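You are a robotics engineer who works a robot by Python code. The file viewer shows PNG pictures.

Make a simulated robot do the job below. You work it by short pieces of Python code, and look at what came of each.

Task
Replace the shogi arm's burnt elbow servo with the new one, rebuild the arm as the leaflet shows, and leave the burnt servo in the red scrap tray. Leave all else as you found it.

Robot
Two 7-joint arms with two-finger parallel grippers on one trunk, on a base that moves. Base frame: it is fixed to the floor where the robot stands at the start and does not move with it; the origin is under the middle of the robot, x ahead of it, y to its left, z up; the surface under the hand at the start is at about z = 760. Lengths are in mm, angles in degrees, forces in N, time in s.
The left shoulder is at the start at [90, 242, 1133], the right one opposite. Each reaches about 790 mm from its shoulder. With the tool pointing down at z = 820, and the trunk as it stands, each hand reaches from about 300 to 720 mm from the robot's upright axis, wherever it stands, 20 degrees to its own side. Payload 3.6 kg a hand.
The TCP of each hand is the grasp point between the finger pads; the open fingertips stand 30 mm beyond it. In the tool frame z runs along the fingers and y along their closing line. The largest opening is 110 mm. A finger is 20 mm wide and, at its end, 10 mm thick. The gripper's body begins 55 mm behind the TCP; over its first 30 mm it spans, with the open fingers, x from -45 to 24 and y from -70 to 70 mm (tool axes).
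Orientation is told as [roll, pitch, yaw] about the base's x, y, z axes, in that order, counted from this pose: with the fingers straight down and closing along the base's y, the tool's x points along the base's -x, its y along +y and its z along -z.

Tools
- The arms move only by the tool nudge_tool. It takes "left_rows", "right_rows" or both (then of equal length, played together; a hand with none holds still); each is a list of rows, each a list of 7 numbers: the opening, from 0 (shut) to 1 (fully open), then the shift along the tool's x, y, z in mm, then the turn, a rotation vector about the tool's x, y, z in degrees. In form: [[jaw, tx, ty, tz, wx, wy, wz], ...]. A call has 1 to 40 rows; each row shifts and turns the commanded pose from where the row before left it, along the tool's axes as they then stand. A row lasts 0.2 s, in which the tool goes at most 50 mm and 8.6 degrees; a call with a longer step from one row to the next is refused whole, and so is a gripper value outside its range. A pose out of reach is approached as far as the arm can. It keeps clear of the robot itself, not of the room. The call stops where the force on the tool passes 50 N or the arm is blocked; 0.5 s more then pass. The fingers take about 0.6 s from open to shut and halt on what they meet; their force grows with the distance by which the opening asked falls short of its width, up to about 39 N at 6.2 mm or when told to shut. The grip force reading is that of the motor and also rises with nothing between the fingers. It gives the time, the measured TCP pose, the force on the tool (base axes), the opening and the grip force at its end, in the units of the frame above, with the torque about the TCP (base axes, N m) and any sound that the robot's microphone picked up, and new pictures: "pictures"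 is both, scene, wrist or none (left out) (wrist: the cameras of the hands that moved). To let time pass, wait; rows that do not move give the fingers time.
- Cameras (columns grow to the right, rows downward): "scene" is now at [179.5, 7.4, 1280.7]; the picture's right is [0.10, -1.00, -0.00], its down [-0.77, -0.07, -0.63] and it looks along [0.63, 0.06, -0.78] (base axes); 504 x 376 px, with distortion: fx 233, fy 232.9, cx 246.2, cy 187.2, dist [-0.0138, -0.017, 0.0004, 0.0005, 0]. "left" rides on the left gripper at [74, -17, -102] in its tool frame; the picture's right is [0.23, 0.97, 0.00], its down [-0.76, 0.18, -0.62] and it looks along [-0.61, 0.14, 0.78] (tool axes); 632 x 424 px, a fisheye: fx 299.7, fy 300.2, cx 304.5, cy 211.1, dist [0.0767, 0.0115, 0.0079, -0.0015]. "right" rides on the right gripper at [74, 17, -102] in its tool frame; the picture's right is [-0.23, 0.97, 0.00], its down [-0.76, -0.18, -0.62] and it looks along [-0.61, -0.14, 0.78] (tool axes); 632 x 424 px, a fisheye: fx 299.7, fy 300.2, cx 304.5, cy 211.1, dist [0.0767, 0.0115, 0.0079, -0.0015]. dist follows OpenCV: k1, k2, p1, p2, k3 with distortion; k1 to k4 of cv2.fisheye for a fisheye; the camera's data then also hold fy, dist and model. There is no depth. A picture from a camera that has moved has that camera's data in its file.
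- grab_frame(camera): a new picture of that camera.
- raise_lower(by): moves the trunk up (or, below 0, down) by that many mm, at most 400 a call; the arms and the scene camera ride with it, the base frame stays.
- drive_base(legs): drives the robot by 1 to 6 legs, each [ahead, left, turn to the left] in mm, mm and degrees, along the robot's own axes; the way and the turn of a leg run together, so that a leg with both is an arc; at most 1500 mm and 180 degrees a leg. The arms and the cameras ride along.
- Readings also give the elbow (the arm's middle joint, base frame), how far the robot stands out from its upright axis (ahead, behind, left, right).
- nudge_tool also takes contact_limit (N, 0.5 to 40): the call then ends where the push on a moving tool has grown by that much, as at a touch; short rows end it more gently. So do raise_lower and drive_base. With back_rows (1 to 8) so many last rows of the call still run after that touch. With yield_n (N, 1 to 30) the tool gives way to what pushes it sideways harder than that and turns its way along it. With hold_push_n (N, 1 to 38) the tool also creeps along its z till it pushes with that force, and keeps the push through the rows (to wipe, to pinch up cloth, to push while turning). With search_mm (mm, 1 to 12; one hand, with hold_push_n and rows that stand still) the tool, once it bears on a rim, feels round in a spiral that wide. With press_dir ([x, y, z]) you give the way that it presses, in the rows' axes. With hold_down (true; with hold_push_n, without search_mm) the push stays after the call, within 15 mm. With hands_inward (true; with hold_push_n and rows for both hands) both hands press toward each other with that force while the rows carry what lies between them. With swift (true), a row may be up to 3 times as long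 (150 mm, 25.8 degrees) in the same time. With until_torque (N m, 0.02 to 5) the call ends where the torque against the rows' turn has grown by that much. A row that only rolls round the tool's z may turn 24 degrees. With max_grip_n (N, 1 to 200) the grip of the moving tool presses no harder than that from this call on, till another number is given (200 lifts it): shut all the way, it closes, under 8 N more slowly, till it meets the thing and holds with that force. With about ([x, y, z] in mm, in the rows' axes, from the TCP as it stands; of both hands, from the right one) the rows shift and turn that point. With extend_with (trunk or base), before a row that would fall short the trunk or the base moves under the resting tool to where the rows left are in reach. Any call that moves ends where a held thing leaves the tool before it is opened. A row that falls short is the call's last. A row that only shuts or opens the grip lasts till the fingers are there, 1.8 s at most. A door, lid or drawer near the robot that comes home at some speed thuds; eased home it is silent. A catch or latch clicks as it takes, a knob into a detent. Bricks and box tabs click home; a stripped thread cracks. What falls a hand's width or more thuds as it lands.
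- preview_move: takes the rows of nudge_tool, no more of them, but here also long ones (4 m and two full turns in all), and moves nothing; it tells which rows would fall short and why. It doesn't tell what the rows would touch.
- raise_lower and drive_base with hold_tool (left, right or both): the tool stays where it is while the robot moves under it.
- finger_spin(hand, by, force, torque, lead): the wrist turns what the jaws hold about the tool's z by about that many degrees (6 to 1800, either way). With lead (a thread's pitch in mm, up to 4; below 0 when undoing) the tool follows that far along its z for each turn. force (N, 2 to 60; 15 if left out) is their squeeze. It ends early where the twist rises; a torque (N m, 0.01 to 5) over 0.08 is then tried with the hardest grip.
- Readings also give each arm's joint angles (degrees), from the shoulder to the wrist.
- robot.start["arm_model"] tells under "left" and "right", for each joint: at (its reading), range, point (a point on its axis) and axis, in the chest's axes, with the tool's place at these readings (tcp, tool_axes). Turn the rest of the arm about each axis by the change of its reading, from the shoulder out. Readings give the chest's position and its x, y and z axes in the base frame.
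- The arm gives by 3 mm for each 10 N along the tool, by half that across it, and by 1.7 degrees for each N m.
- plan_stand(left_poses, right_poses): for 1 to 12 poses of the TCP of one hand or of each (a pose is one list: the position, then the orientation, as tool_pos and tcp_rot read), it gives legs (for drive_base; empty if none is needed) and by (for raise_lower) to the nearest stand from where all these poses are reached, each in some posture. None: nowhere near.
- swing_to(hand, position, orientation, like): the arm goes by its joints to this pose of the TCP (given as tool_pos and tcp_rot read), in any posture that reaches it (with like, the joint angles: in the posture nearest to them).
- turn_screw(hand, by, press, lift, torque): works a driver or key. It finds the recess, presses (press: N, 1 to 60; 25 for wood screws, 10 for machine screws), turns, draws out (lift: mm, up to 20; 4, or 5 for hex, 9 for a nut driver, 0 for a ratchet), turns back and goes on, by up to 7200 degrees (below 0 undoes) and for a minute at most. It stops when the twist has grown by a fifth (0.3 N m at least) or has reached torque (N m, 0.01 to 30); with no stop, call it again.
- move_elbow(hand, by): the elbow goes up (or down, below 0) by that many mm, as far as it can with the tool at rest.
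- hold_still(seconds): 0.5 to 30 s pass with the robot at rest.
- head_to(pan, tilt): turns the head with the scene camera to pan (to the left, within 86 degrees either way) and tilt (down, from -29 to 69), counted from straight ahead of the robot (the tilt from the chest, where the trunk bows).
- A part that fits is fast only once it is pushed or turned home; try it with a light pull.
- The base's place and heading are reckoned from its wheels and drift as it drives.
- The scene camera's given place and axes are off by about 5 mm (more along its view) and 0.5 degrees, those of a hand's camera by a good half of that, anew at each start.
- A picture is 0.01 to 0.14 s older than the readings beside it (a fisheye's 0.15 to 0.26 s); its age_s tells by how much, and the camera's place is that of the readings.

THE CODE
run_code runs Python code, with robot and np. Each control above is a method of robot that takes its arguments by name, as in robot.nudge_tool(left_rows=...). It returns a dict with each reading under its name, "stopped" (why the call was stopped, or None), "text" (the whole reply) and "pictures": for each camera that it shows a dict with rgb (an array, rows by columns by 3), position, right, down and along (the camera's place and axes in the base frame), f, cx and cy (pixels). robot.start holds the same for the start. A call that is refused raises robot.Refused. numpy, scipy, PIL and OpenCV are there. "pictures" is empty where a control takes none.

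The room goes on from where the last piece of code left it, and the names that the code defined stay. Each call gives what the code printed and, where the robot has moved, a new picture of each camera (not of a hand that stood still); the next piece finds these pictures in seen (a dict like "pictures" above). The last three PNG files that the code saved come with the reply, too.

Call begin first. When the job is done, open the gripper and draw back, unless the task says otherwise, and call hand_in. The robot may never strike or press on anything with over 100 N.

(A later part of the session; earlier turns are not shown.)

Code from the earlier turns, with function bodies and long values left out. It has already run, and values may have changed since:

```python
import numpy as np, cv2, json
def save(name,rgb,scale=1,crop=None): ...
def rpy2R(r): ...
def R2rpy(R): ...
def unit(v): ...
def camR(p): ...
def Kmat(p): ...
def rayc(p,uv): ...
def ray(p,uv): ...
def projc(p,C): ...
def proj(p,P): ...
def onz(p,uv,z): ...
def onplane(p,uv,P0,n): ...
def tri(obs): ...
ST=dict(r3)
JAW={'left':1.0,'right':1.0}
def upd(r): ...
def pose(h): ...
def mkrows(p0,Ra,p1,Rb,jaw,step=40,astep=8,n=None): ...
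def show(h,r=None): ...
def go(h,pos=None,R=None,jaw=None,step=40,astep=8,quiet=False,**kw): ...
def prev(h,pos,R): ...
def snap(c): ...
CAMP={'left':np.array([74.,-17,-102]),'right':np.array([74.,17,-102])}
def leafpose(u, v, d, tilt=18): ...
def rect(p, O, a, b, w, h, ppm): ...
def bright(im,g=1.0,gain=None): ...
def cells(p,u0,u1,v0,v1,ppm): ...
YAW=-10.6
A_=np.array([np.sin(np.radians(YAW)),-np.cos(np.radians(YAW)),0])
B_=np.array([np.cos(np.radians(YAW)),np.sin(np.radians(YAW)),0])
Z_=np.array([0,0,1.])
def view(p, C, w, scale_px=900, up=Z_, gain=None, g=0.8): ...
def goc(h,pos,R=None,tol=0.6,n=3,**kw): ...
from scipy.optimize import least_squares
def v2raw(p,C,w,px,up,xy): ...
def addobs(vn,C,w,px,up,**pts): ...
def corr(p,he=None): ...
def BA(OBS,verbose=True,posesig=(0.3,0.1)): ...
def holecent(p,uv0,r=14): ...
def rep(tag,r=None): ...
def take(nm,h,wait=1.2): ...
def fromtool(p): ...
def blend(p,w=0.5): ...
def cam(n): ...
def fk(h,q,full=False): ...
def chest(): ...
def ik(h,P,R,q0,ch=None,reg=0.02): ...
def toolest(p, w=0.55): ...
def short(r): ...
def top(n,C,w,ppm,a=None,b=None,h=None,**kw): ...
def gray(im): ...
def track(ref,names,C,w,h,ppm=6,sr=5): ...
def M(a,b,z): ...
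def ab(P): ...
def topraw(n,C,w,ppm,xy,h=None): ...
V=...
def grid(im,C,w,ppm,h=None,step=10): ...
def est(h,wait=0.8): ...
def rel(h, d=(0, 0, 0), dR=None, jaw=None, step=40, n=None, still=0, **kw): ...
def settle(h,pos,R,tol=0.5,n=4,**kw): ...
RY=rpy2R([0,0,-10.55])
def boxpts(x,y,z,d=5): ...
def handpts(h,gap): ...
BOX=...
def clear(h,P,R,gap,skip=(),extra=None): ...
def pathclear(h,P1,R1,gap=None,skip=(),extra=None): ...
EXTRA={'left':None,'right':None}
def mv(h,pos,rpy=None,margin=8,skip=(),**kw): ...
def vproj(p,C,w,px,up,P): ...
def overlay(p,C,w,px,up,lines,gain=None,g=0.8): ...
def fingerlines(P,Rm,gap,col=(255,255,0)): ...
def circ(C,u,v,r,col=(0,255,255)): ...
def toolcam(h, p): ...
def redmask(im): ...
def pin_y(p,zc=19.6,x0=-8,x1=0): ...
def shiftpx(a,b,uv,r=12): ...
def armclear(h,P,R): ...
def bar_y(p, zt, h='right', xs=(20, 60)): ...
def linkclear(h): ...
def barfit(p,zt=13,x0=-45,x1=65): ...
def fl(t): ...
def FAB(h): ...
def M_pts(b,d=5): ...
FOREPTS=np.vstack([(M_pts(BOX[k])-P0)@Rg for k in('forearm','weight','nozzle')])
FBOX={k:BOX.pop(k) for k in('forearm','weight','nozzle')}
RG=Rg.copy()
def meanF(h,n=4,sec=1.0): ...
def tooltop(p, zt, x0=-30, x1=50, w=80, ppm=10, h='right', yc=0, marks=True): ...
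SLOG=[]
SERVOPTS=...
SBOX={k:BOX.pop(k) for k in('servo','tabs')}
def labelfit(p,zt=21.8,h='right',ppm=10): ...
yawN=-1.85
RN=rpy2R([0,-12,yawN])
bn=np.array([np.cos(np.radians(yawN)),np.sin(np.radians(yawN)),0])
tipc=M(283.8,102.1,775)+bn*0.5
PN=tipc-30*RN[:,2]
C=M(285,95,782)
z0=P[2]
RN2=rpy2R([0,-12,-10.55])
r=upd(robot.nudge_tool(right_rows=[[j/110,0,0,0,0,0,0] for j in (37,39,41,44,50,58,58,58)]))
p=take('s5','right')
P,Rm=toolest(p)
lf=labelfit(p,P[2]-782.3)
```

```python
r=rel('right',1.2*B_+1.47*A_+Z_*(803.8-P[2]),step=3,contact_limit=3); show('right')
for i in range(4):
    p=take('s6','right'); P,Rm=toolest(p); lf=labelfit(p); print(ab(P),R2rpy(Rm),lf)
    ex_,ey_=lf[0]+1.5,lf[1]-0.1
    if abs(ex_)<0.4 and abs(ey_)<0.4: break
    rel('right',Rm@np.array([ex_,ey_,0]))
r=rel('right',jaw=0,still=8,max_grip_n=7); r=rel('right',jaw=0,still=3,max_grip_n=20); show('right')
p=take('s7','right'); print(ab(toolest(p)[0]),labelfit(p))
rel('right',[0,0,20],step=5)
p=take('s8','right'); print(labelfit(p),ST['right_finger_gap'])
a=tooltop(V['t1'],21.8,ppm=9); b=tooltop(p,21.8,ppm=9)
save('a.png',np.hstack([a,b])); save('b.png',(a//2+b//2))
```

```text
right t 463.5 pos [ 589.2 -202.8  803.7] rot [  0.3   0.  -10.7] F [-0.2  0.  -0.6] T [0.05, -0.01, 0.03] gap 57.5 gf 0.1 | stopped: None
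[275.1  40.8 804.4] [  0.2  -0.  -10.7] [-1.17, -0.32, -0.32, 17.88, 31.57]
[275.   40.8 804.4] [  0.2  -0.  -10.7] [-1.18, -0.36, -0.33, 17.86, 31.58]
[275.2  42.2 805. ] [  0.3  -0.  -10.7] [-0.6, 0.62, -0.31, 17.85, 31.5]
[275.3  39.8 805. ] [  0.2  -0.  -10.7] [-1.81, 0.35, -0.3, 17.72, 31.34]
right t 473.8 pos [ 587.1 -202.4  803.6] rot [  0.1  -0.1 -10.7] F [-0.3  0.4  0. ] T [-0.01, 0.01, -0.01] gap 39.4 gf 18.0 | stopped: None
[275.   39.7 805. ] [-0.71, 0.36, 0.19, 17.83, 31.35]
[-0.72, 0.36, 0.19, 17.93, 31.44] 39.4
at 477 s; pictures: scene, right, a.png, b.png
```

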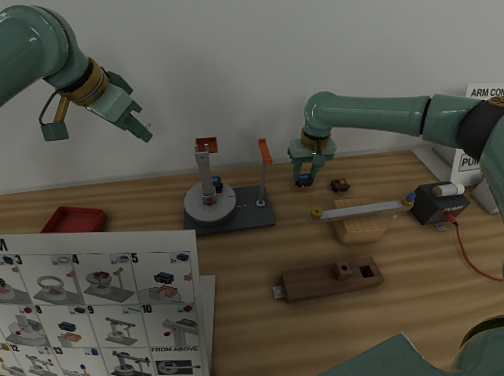

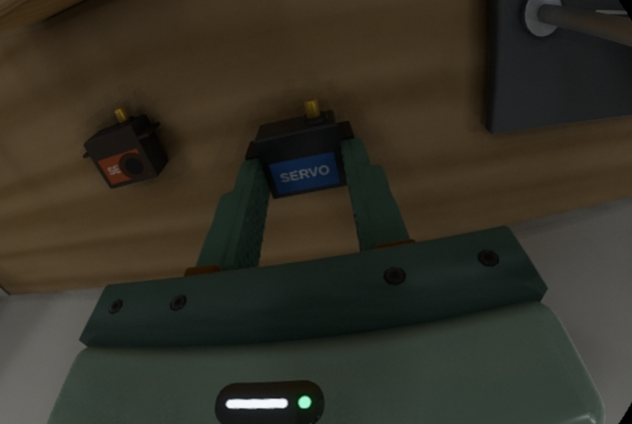

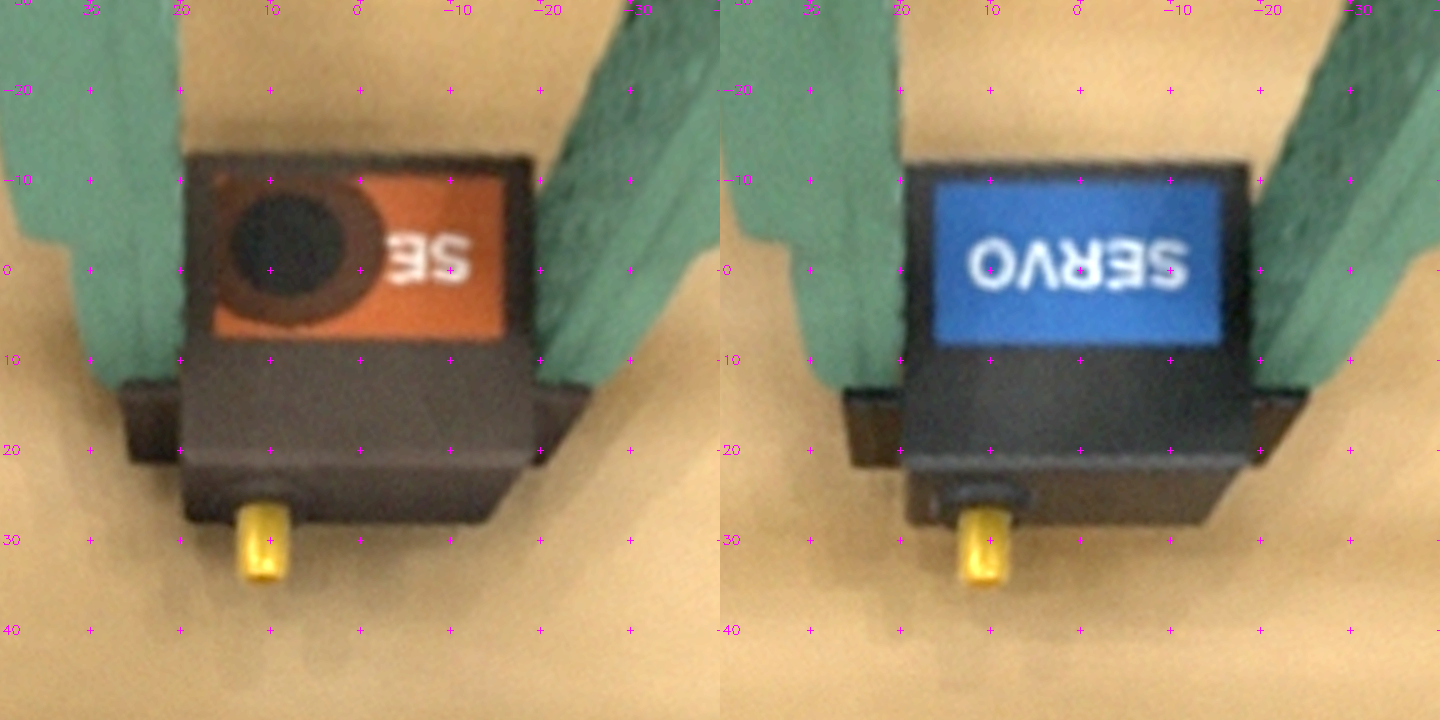

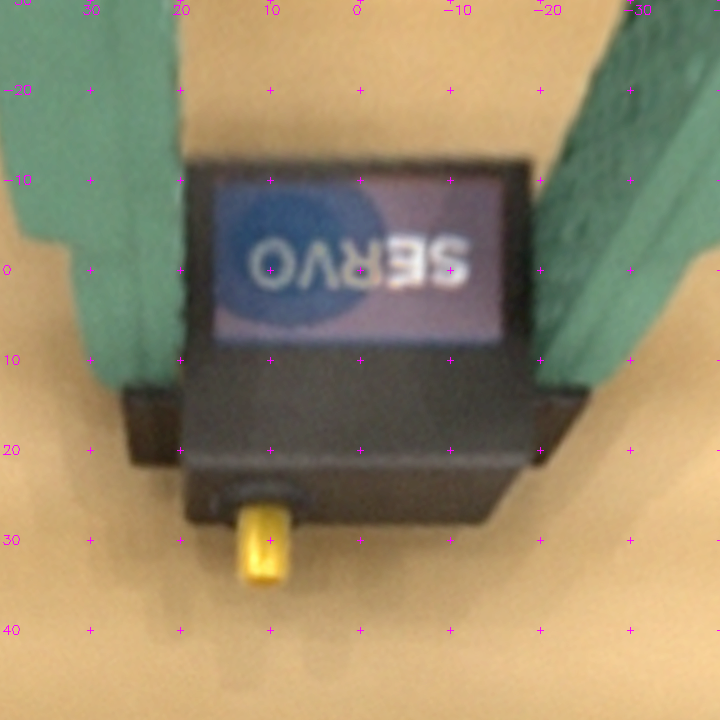

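```python
EXTRA['right']=SERVOPTS
mv('right',M(275,25,1055),RY,step=35)
mv('right',M(12.3,22,1055),RY,step=30)
mv('right',M(12.3,22,1036),RY,step=6,margin=2)
p=take('i1','right'); o=take('i1l','left'); P,Rm=toolest(p); print(ab(P),R2rpy(Rm),labelfit(p))
def forkview(p,ppm=12): return tooltop(p,toolest(p)[0][2]-984.2,x0=12,x1=58,w=40,yc=10,ppm=ppm)
save('a.png',np.hstack([forkview(V['b7']),forkview(SLOG[-1][0]),forkview(p)]))
save('b.png',np.hstack([view(cam(x),M(13,12,982),90,750,Z_) for x in (SLOG[-1][1],o)]))
```

```text
[  11.9   23.5 1037. ] [ -0.2  -0.3 -10.7] [-0.75, 0.28, 0.01, 17.8, 31.35]
at 485 s; pictures: scene, right, a.png, b.png
```

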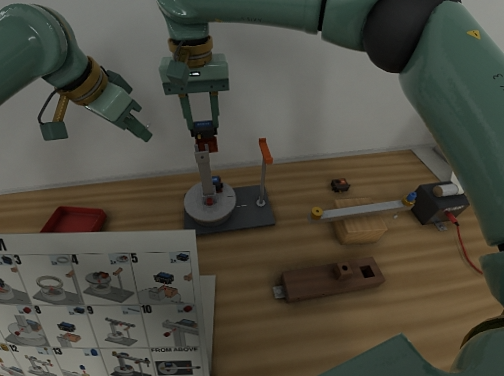

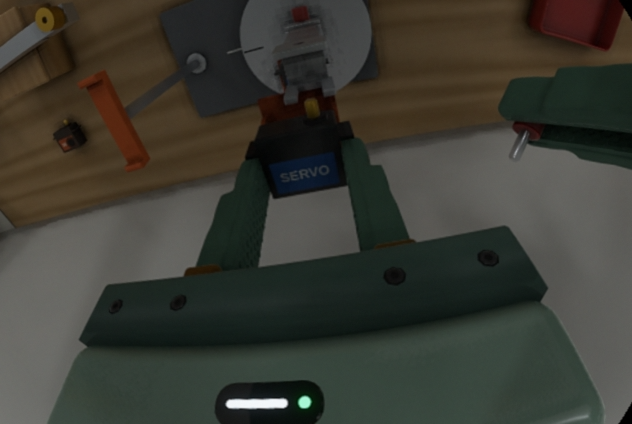

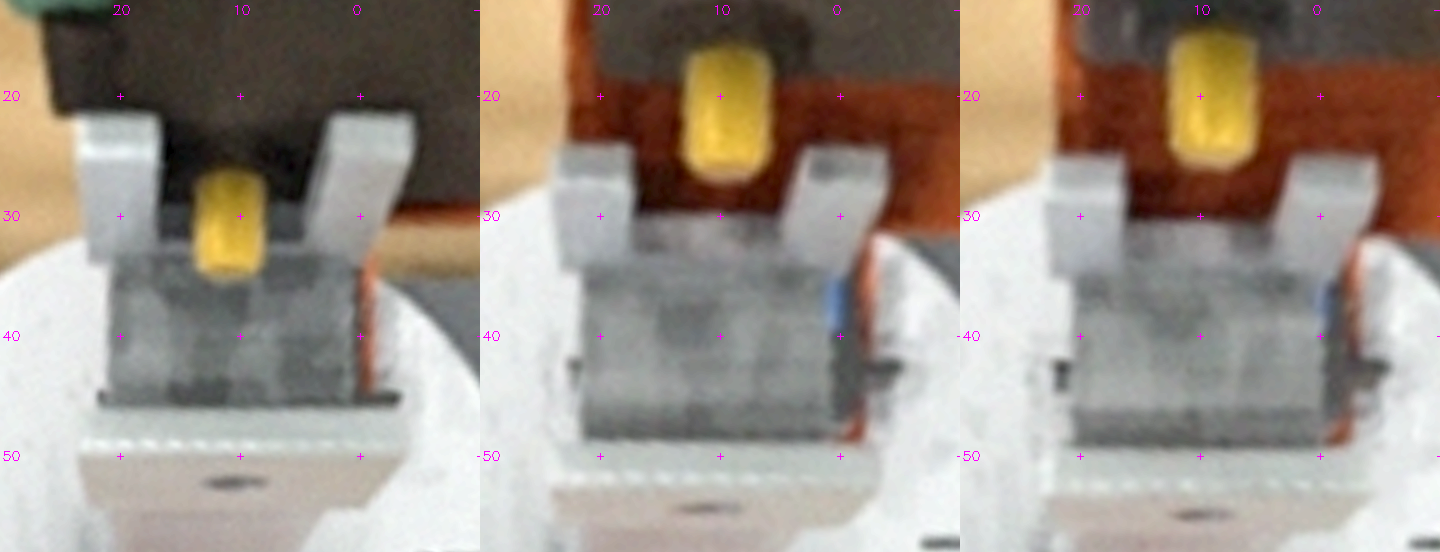

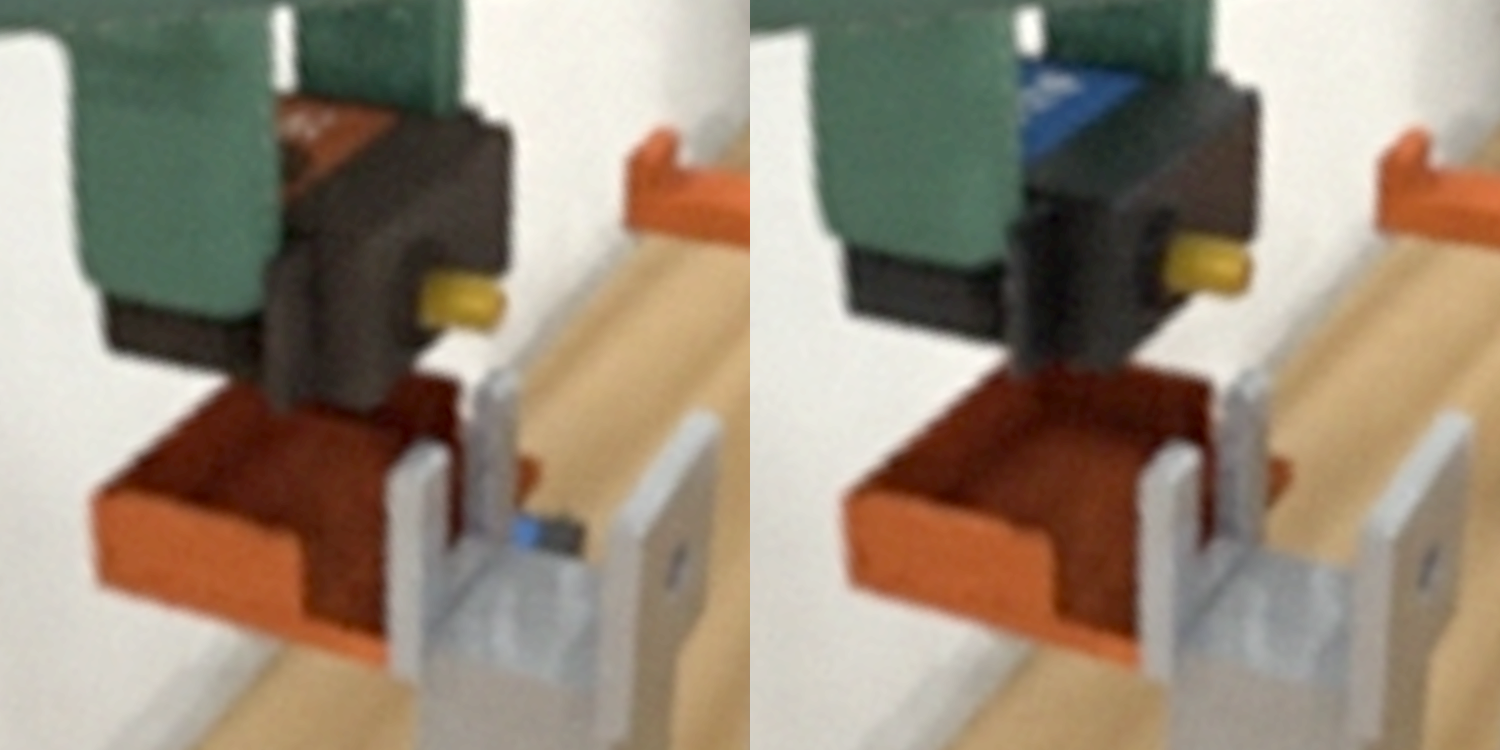

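```python
def match(I,T):
    m=cv2.matchTemplate(I.astype(np.float32),T.astype(np.float32),cv2.TM_CCOEFF_NORMED); y,x=np.unravel_index(m.argmax(),m.shape)
    return x,y,float(m.max())
def forkoff(p,ztop=984.2):
    out=[]
    for x0,x1 in((19.5,25),(44.5,51)):
        def pat(pp,mg):
            q=toolcam('right',pp); zt=toolest(pp)[0][2]-ztop
            return rect(q,np.array([x1+mg,26.+mg,zt]),np.array([0,-1.,0]),np.array([-1.,0,0]),33+2*mg,x1-x0+2*mg,10)[...,2]
        x,y,c=match(pat(p,5),pat(V['b7'],0)); out.append((y/10-5,-(x/10-5),round(c,2)))
    return [fl(o) for o in out]
print(forkoff(V['b6']),forkoff(SLOG[-1][0]),forkoff(V['i1']))
def align(h,offfn,target,tol=0.35,n=6,gain=0.8):
    for i in range(n+1):
        p=take('_'+h,h,1.0); P,Rm=toolest(p); o=offfn(p); e=np.array(o[:2])-target
        print('  ',ab(P),R2rpy(Rm),o,FAB(h)[1])
        if np.abs(e).max()<tol or i==n: return p
        g=gain if np.abs(e).max()<1.5 else 0.9
        r=rel(h,Rm@np.array([e[0],e[1],0])*g); assert not r['stopped']
fo=lambda p:forkoff(p)[0]
p=align('right',fo,np.array([0.7,0]))
r=rel('right',[0,0,1026-toolest(p)[0][2]],step=1.5,contact_limit=2); print(r['stopped'])
p=take('i2','right'); o=take('i2l','left'); print(ab(toolest(p)[0]),forkoff(p),FAB('right'))
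save('a.png',np.hstack([forkview(V['b7']),forkview(p)]))
save('b.png',view(cam(o),M(13,12,982),90,900,Z_))
```

```text
[[-0.6, 0.3, 0.98], [-0.7, 0.2, 0.96]] [[2.8, 0.6, 0.89], [2.8, 0.5, 0.96]] [[3.6, -0.3, 0.91], [3.4, -0.0, 0.96]]
   [  11.9   23.4 1037. ] [ -0.2  -0.3 -10.7] [3.6, -0.3, 0.91] [-0.96, -0.28, -1.1]
   [  12.    21.  1038.3] [ -0.2  -0.3 -10.7] [0.8, -0.0, 0.88] [-0.53, 0.1, -0.5]
None
[  12.2   21.1 1025.1] [[1.9, 0.3, 0.88], [1.0, 0.1, 0.95]] ('F', [0.96, 0.28, -1.2], 'T', [0.01, 0.0, 0.01])
at 492 s; pictures: scene, right, a.png, b.png
```

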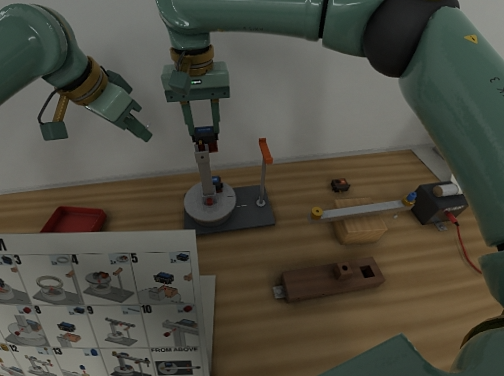

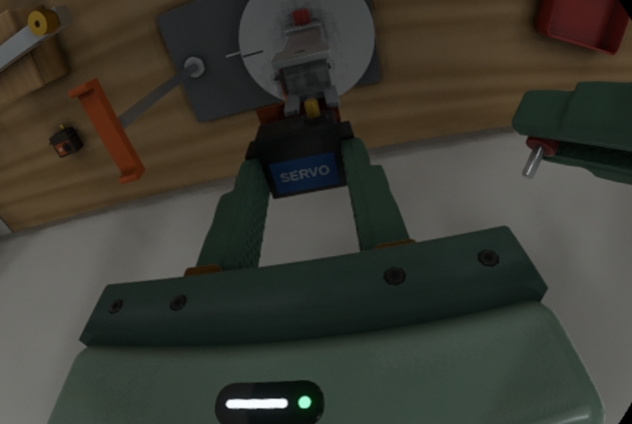

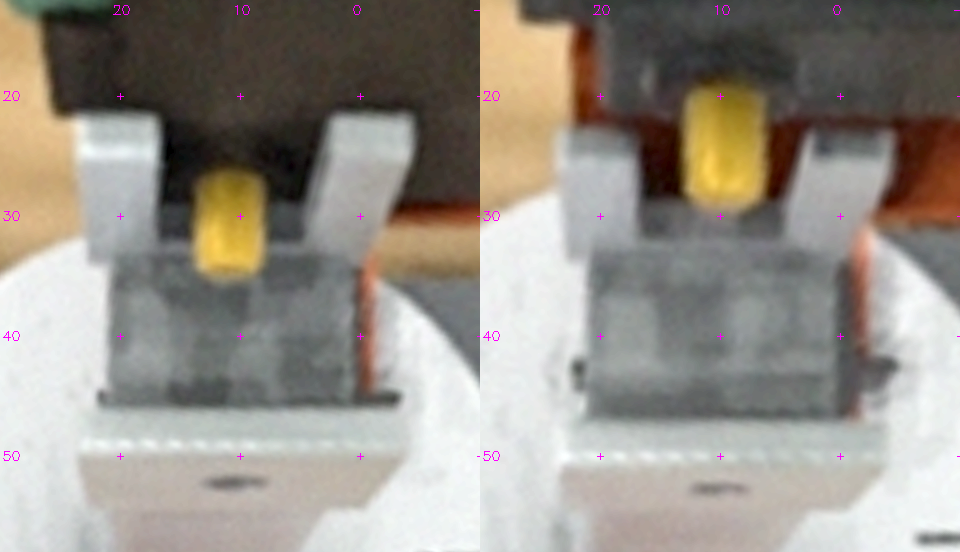

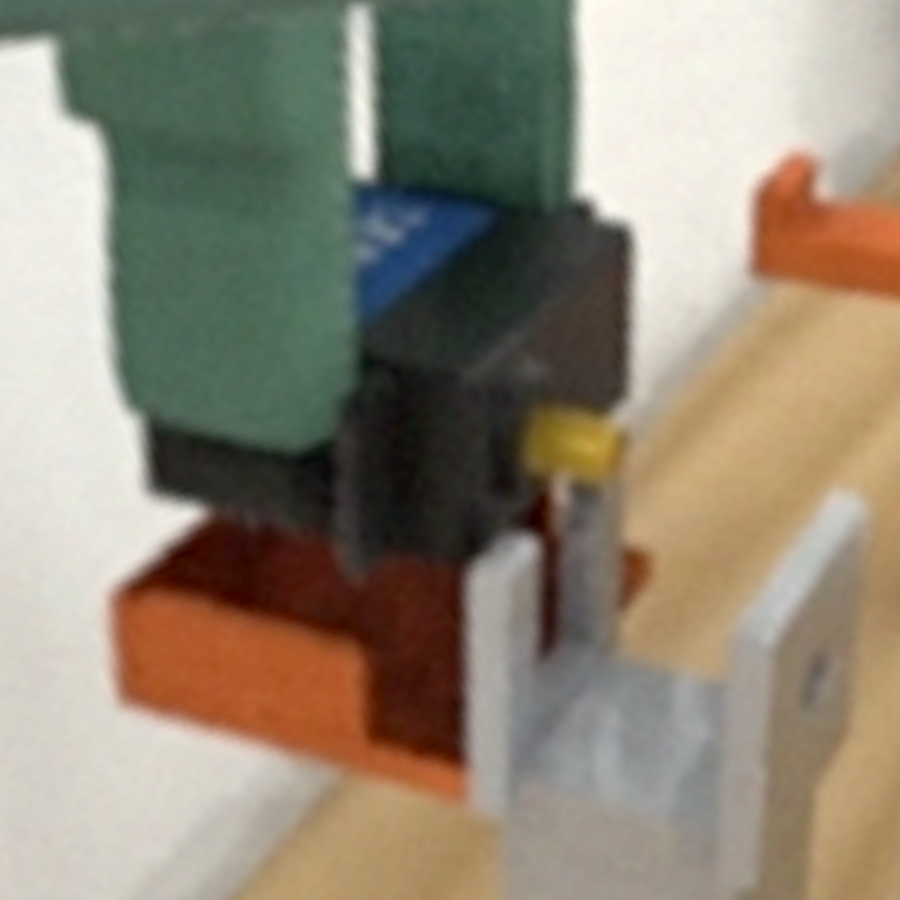

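```python
fo=lambda p:forkoff(p)[1]
r=rel('right',[0,0,-6.5],step=1.0,contact_limit=2); print(r['stopped'])
p=align('right',fo,np.array([-0.2,0.1]))
ILOG=[]
for d in (3,3,3):
    r=rel('right',[0,0,-d],step=0.6,contact_limit=2)
    p=take('i3','right'); o=take('i3l','left',0.5); print(r['stopped'],ab(toolest(p)[0]),forkoff(p),FAB('right'),labelfit(p)); ILOG.append(o)
    if r['stopped']: break
save('b.png',np.hstack([view(cam(o),M(13,12,978),80,500,Z_) for o in ILOG]))
save('a.png',np.hstack([forkview(V['b7']),forkview(p)]))
```

```text
None
   [  13.5   21.4 1019.9] [ -0.3  -0.3 -10.8] [0.8, 0.7, 0.96] [0.63, -0.09, -1.1]
   [  12.5   20.1 1019.4] [ -0.2  -0.3 -10.7] [-0.4, 0.1, 0.96] [-0.27, 0.36, -0.4]
None [  12.7   19.9 1016.1] [[1.1, 0.3, 0.88], [0.0, 0.3, 0.97]] ('F', [-0.11, -1.04, -0.2], 'T', [-0.0, -0.03, -0.01]) [-0.76, 0.25, -0.0, 17.8, 31.34]
None [  12.1   20.9 1013.2] [[1.0, -0.1, 0.91], [0.3, -0.1, 0.97]] ('F', [0.84, -0.66, -0.1], 'T', [0.01, -0.01, 0.02]) [-0.75, 0.25, -0.01, 17.81, 31.37]
None [  11.5   21.  1011.1] [[0.1, -0.2, 0.94], [0.0, 0.1, 0.98]] ('F', [0.2, 0.04, -0.8], 'T', [-0.03, 0.03, 0.01]) [-0.75, 0.25, -0.06, 17.78, 31.29]
at 506 s; pictures: scene, right, b.png, a.png
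```

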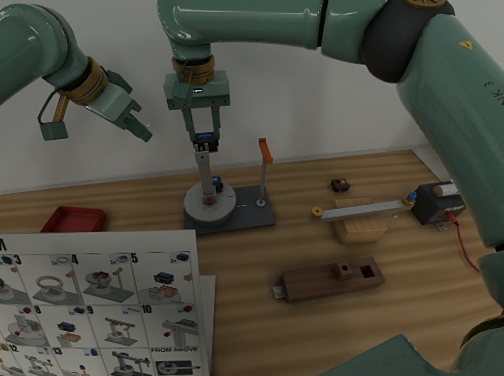

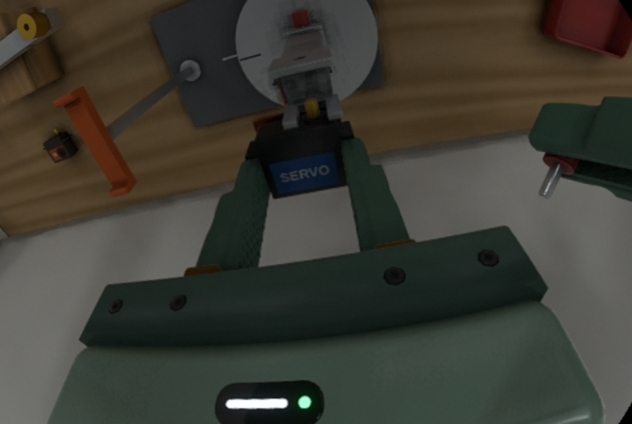

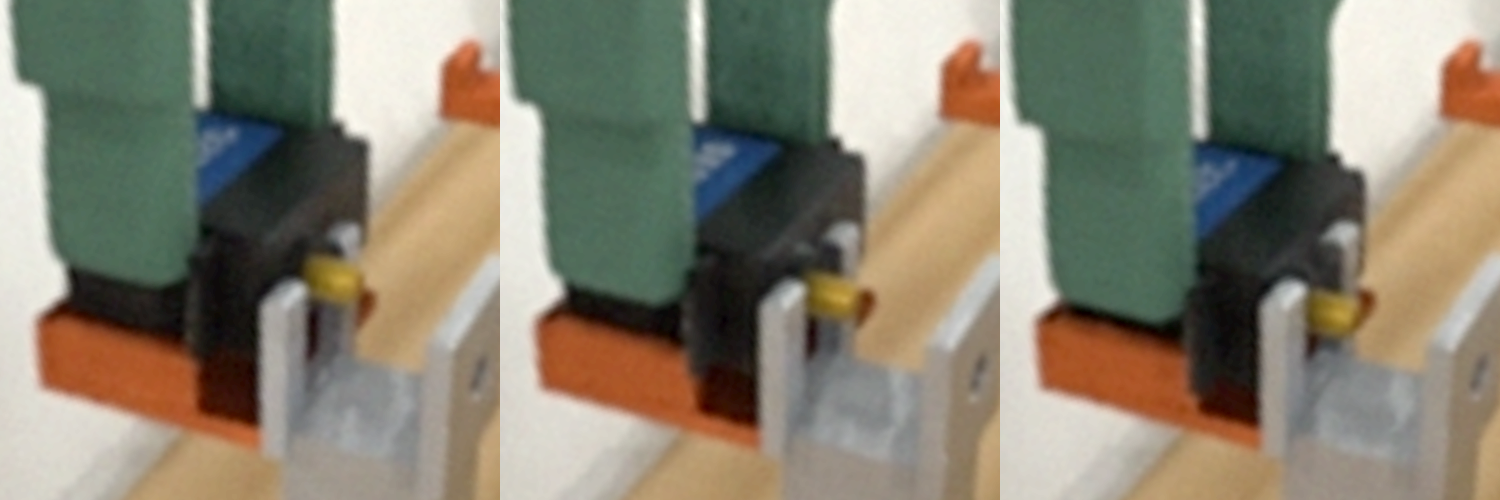

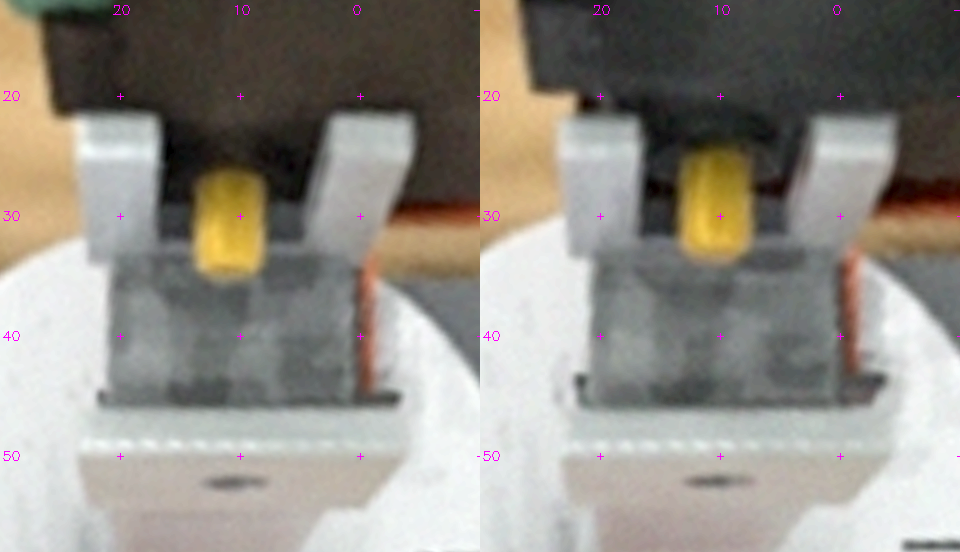

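```python
r=rel('right',[0,0,-8],step=0.5,contact_limit=2.5); show('right')
p=take('i4','right'); o=take('i4l','left',0.5); print(ab(toolest(p)[0]),forkoff(p),meanF('right',3),labelfit(p))
save('b.png',np.hstack([view(cam(x),M(13,12,975),80,750,Z_) for x in ('w7',o)]))
save('a.png',np.hstack([tooltop(V['b7'],21.8,ppm=9),tooltop(p,21.8,ppm=9)]))
```

```text
right t 508.9 pos [ 616.9   60.8 1005.8] rot [ -0.2  -0.3 -10.8] F [ 0.3 -0.7  0.7] T [-0.02, -0.02, 0.01] gap 39.4 gf 18.3 | stopped: stopped in row 14 (right hand): the force on the tool changed by as much as was asked; the commanded pose now lies on the row's line, as far along as the tool got
[  11.3   19.6 1006.5] [[-0.6, -0.2, 0.99], [-0.5, -0.0, 0.98]] ([0.34, -0.38, -0.67], [0.02, 0.02, 0.01]) [-0.74, 0.23, -0.04, 17.77, 31.27]
at 514 s; pictures: scene, right, b.png, a.png
```

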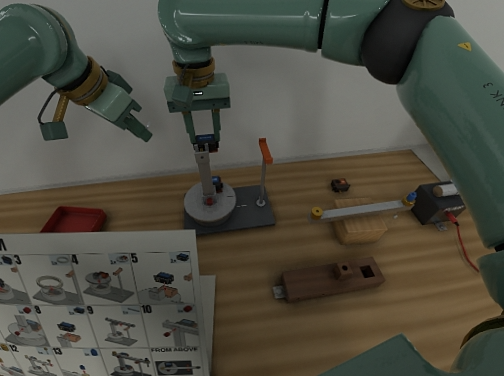

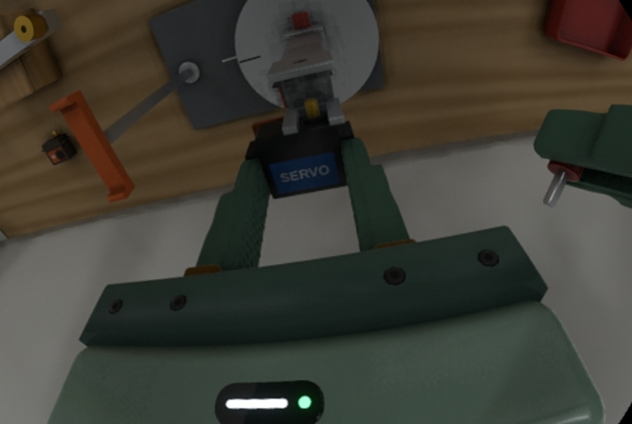

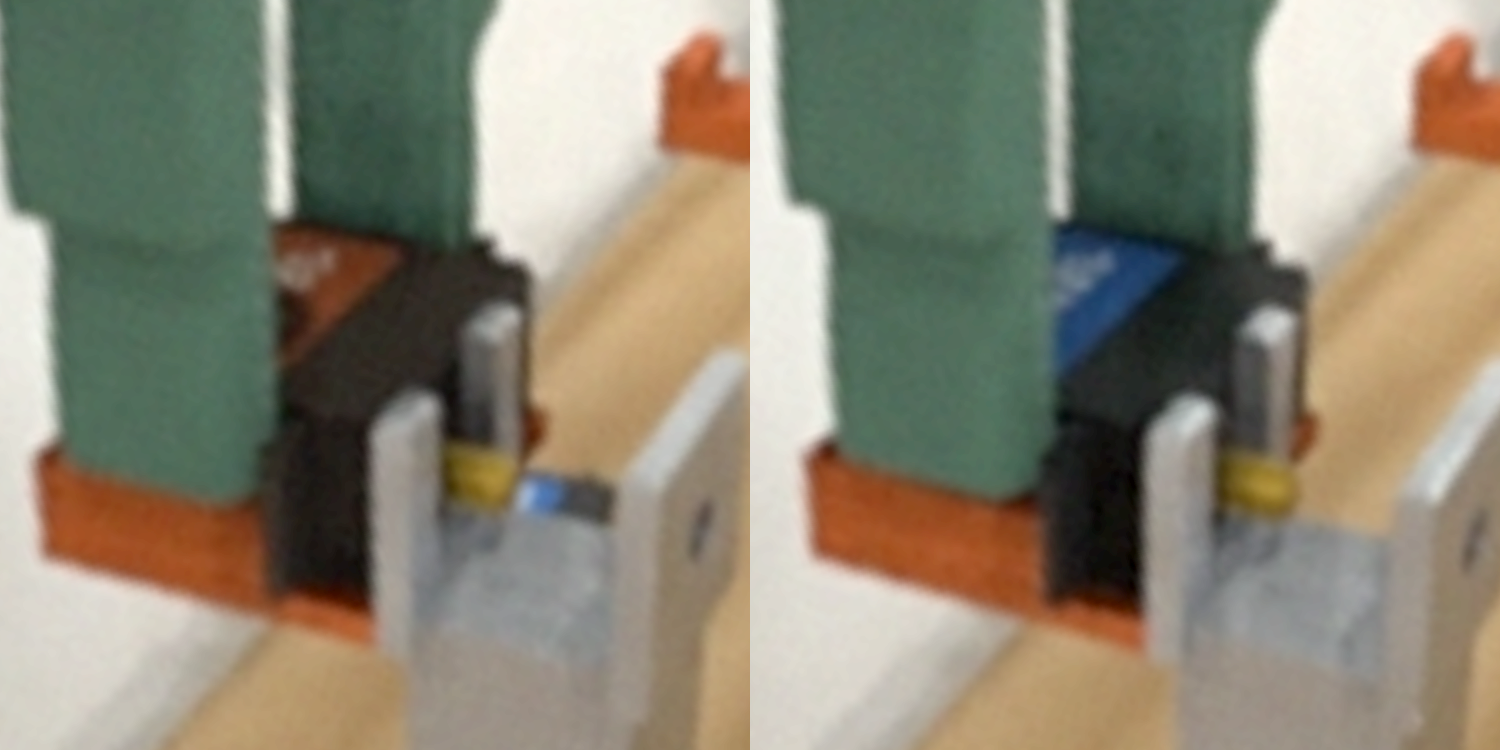

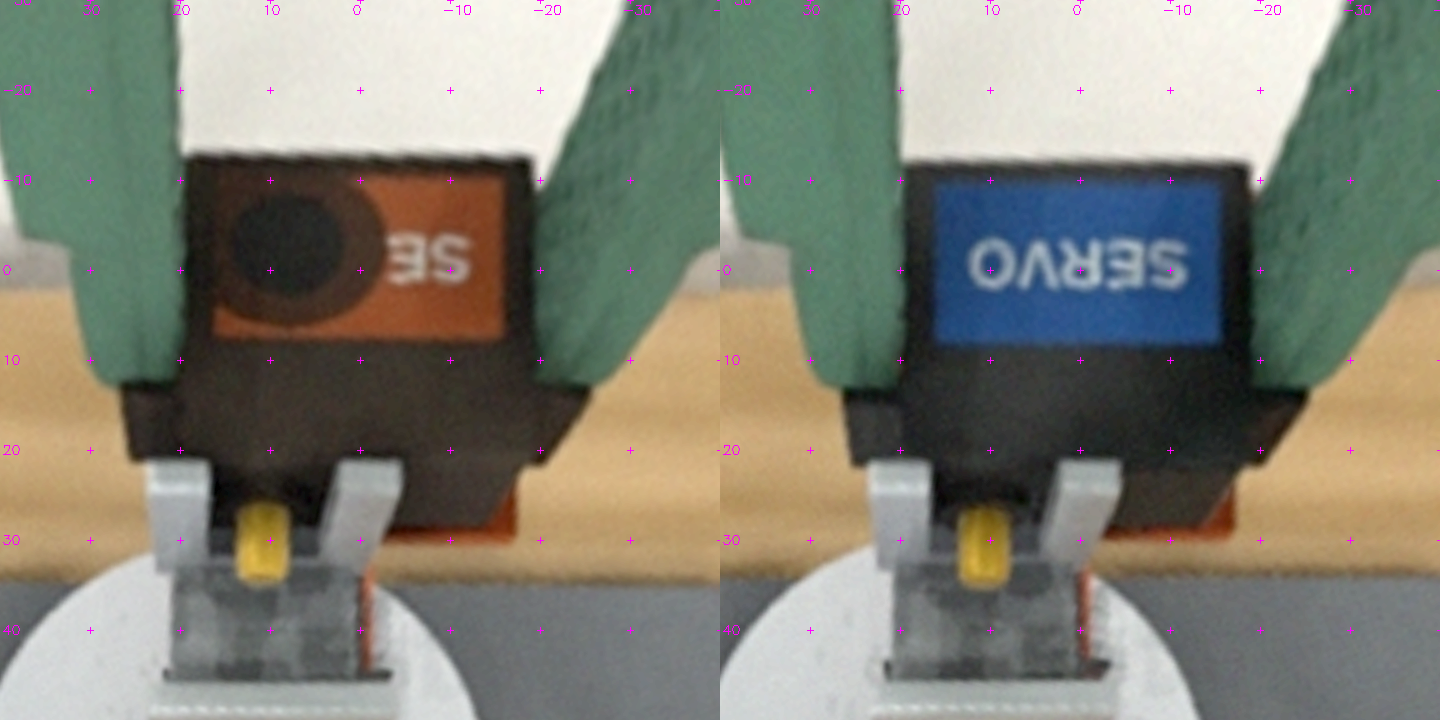

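```python
r=upd(robot.nudge_tool(right_rows=[[j/110,0,0,0,0,0,0] for j in (37,39,41,44,50,60,60,60)])); JAW['right']=60/110; show('right')
EXTRA['right']=None; BOX.update(SBOX)
r=rel('right',[0,0,40],step=6,contact_limit=3); print(r['stopped'])
mv('right',M(13.2,50,1050),RY); take('b8','right'); take('w8','left')
C=M(10,5,983)
save('a.png',np.hstack([grid(top(n,C,80,9),C,80,9) for n in ('b3','b8')]))
save('b.png',np.hstack([view(cam(n),M(13,12,972),80,750,Z_) for n in('w5','w8')]))
```

```text
right t 516.4 pos [ 617.    60.3 1005.9] rot [ -0.2   0.  -10.7] F [-0.6  0.2 -0.4] T [-0.02, -0.04, 0.02] gap 60.2 gf 0.1 | stopped: None
None
at 521 s; pictures: scene, right, a.png, b.png
```

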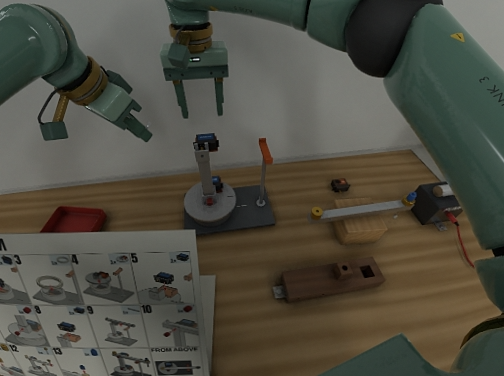

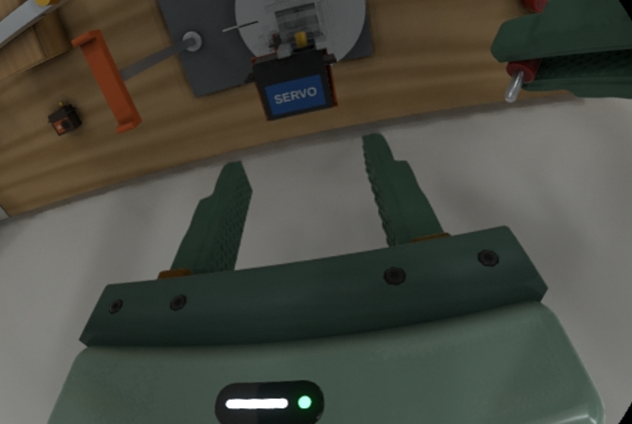

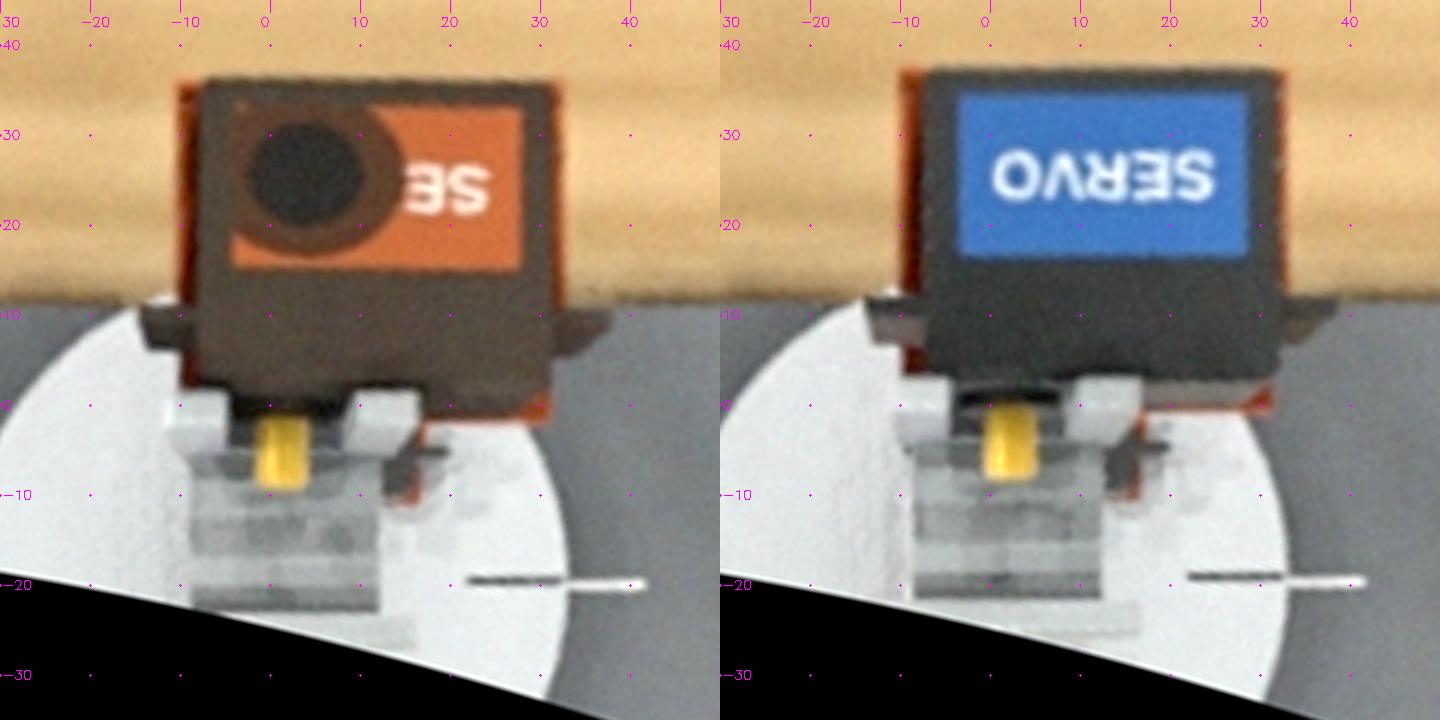

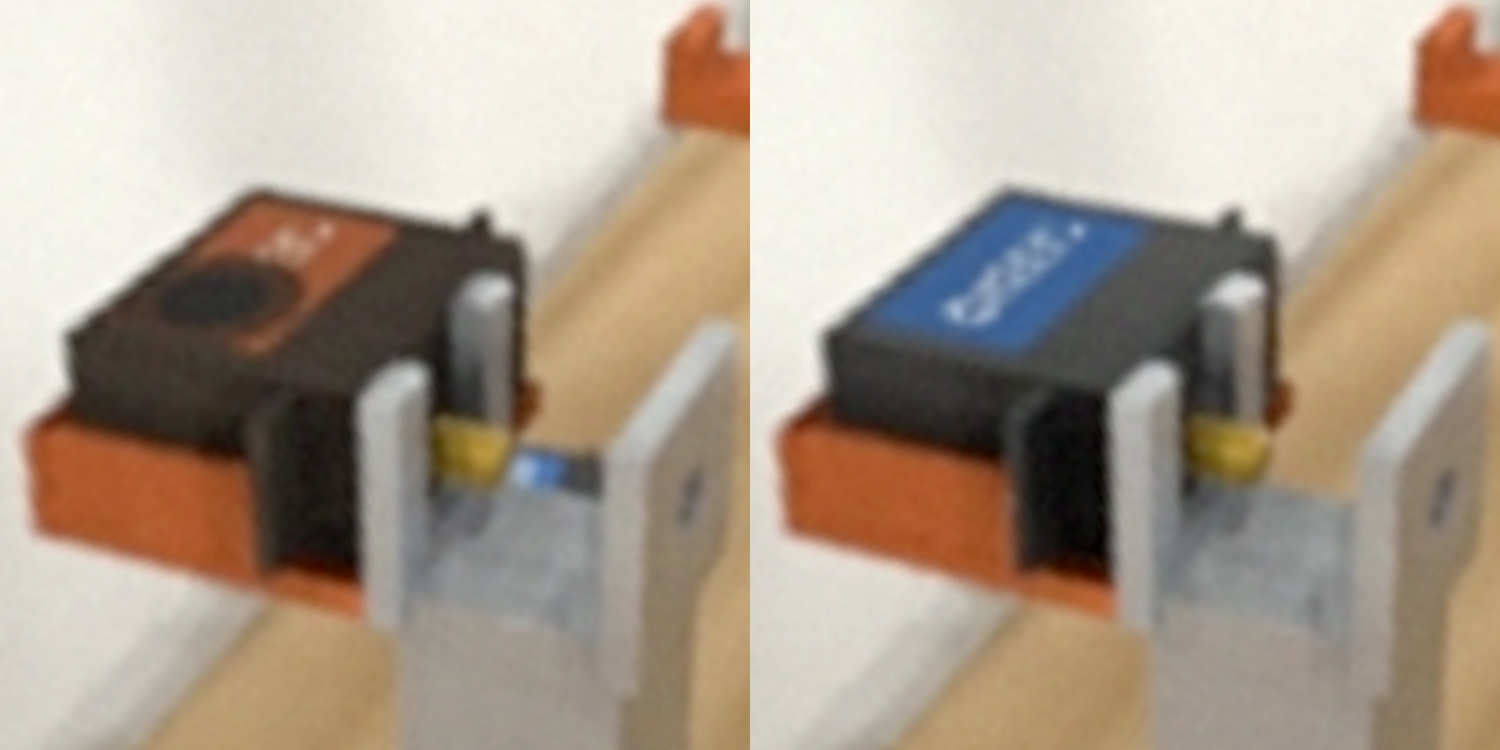

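```python
mv('right',M(200,-60,1060),[0,0,YAW+70],jaw=40/110)
mv('right',M(360,-121.5,960),RG)
P=M(-118,72,985); R=rpy2R([0,-28,YAW-48])
print(pathclear('left',P,R,extra=EXTRA['left']),armclear('left',P,R),ab(P+R@CAMP['left']))
mv('right',M(359.5,-121.2,885),RG,step=20,margin=3)
def blockoff(p,ref='g3'):
    out=[]
    for (x0,x1,y0,y1) in((35,60,-58,-25),(30,60,25,58)):
        def pat(pp,mg):
            q=toolcam('right',pp); zt=toolest(pp)[0][2]-823.3
            return rect(q,np.array([x1+mg,y1+mg,zt]),np.array([0,-1.,0]),np.array([-1.,0,0]),y1-y0+2*mg,x1-x0+2*mg,8)
        x,y,c=match(pat(p,5),pat(V[ref],0)); out.append(fl((y/8-5,-(x/8-5),c)))
    return out
p=take('g6','right'); print(ab(toolest(p)[0]),blockoff(p),blockoff(V['g2']),blockoff(V['g4']),barfit(p,toolest(p)[0][2]-843.5))
save('a.png',np.hstack([tooltop(V[n],toolest(V[n])[0][2]-823.3,x0=-60,x1=70,w=120,ppm=6) for n in('g3','g6')]))
```

```text
[(25.2, 'wall'), (77.1, 'tabs'), (79.5, 'cradle')] {'leaflet': -5, 'model': 134, 'q': [93.0, 12.0, -68.0, 60.0, 106.0, -90.0, 12.0], 'err': np.float64(0.0)} [-190.8  -16.4 1040.3]
[ 359.6 -121.7  884.5] [[-0.88, -0.38, 0.94], [-1.25, -0.25, 0.97]] [[-0.25, -0.5, 0.98], [-0.25, -0.5, 0.98]] [[-0.5, -0.0, 0.94], [-1.0, 0.38, 0.96]] (np.float64(-0.16), np.float64(-0.1))
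at 528 s; pictures: scene, right, a.png
```

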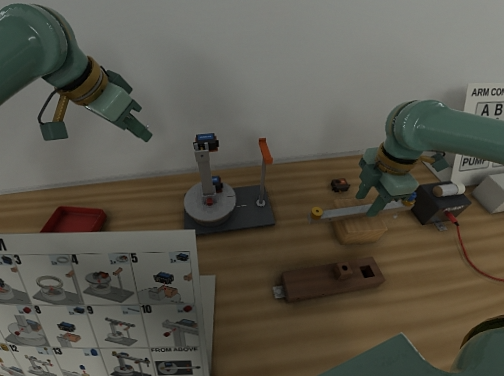

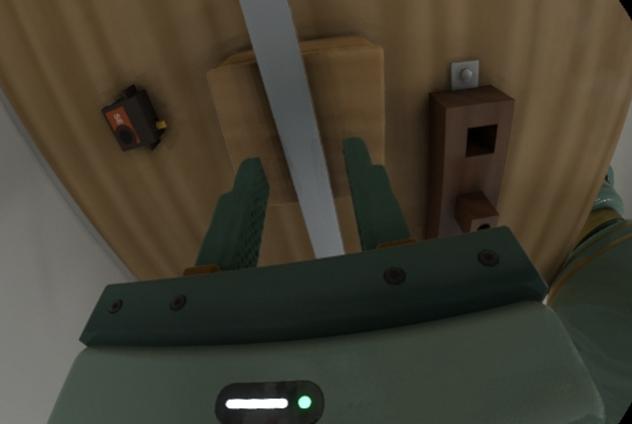

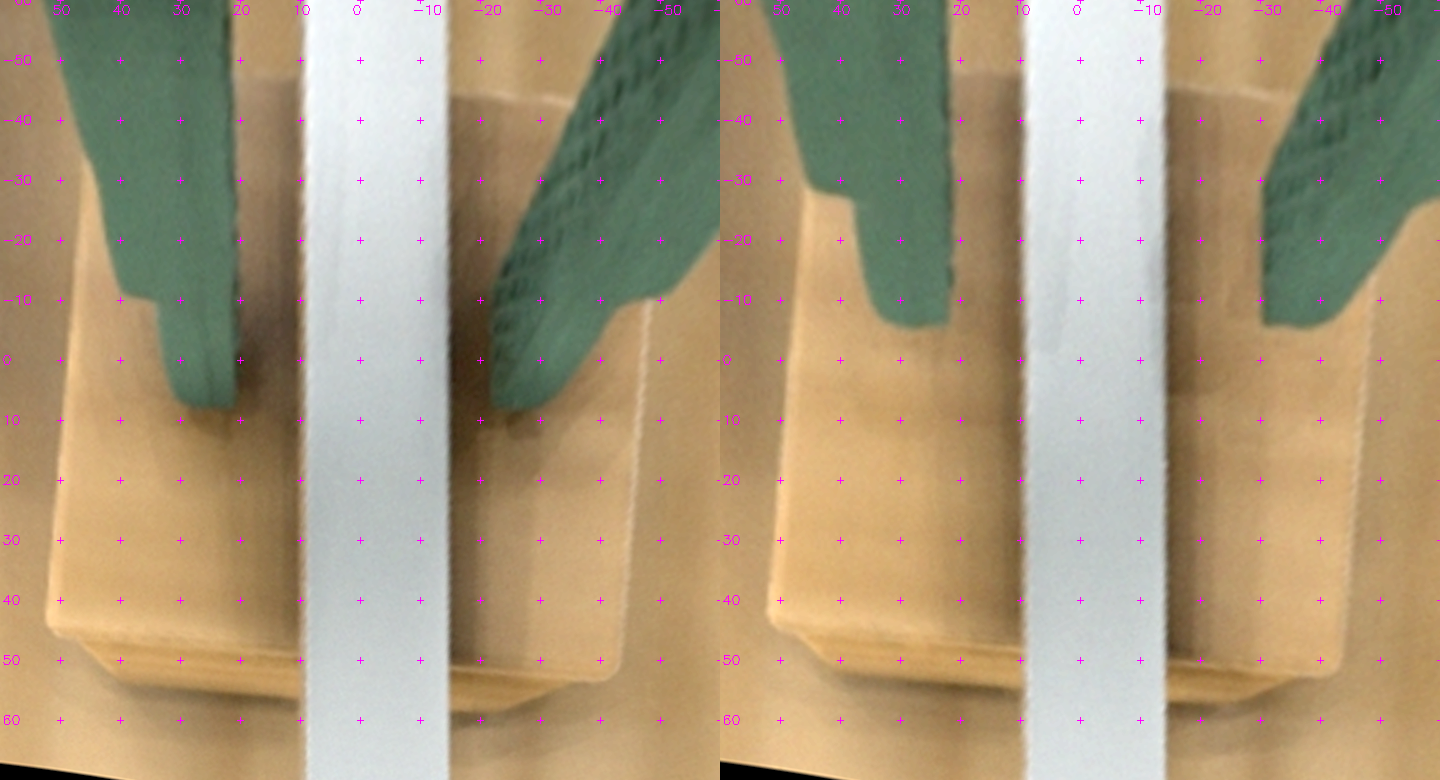

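```python
r=rel('right',[0,0,857.3-toolest(p)[0][2]],step=4,contact_limit=3); print(r['stopped'])
bo=lambda p:fl(np.mean(blockoff(p),0))
p=align('right',bo,np.array([-0.15,-0.2]),tol=0.35)
print(barfit(p))
r=rel('right',jaw=0,still=8,max_grip_n=7); r=rel('right',jaw=0,still=4,max_grip_n=200); show('right')
p=take('g7','right'); print(ab(toolest(p)[0]),R2rpy(toolest(p)[1]),bo(p),bo(V['g2']),barfit(p),barfit(V['g2']),barfit(V['f4']))
for k in FBOX: BOX.pop('p'+k)
EXTRA['right']=FOREPTS
r=rel('right',[0,0,12],step=2); r=rel('right',[0,0,30],step=8); print(meanF('right',3))
p=take('g8','right'); print(barfit(p))
```

```text
None
   [ 361.6 -119.9  856.7] [ 0.1 -0.3 79.8] [-1.88, 0.62, 0.97] [-0.07, 0.39, 0.3]
   [ 360.4 -120.3  857.4] [ 0.1 -0.3 79.8] [-0.88, -0.32, 0.97] [-0.36, -0.78, -0.7]
   [ 359.2 -120.   856.7] [ 0.  -0.3 79.8] [0.0, 0.32, 0.98] [0.12, -0.08, 0.7]
   [ 359.1 -120.   856.7] [ 0.  -0.3 79.8] [-0.06, 0.38, 0.98] [0.21, -0.06, 0.2]
   [ 358.9 -120.9  856.9] [ 0.1 -0.3 79.8] [-0.25, -0.88, 0.97] [-0.19, 0.47, 0.0]
   [ 359.  -120.5  857.4] [ 0.1 -0.3 79.8] [-0.25, -0.38, 0.98] [0.55, 0.31, -0.6]
(np.float64(0.05), np.float64(-0.1))
right t 543.2 pos [ 415.4 -257.   856.9] rot [ 0.1 -0.3 79.9] F [-0.2 -0.7 -0.6] T [0.03, -0.01, -0.01] gap 19.5 gf 38.3 | stopped: None
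[ 359.3 -119.9  857.4] [ 0.1 -0.3 79.8] [-0.12, -0.07, 0.97] [-0.25, -0.5, 0.98] (np.float64(0.11), np.float64(-0.12)) (np.float64(0.26), np.float64(-0.11)) (np.float64(0.17), np.float64(-0.0))
([-0.14, 0.18, -2.03], [-0.0, 0.02, 0.01])
(np.float64(0.15), np.float64(-0.11))
at 551 s; pictures: scene, right
```

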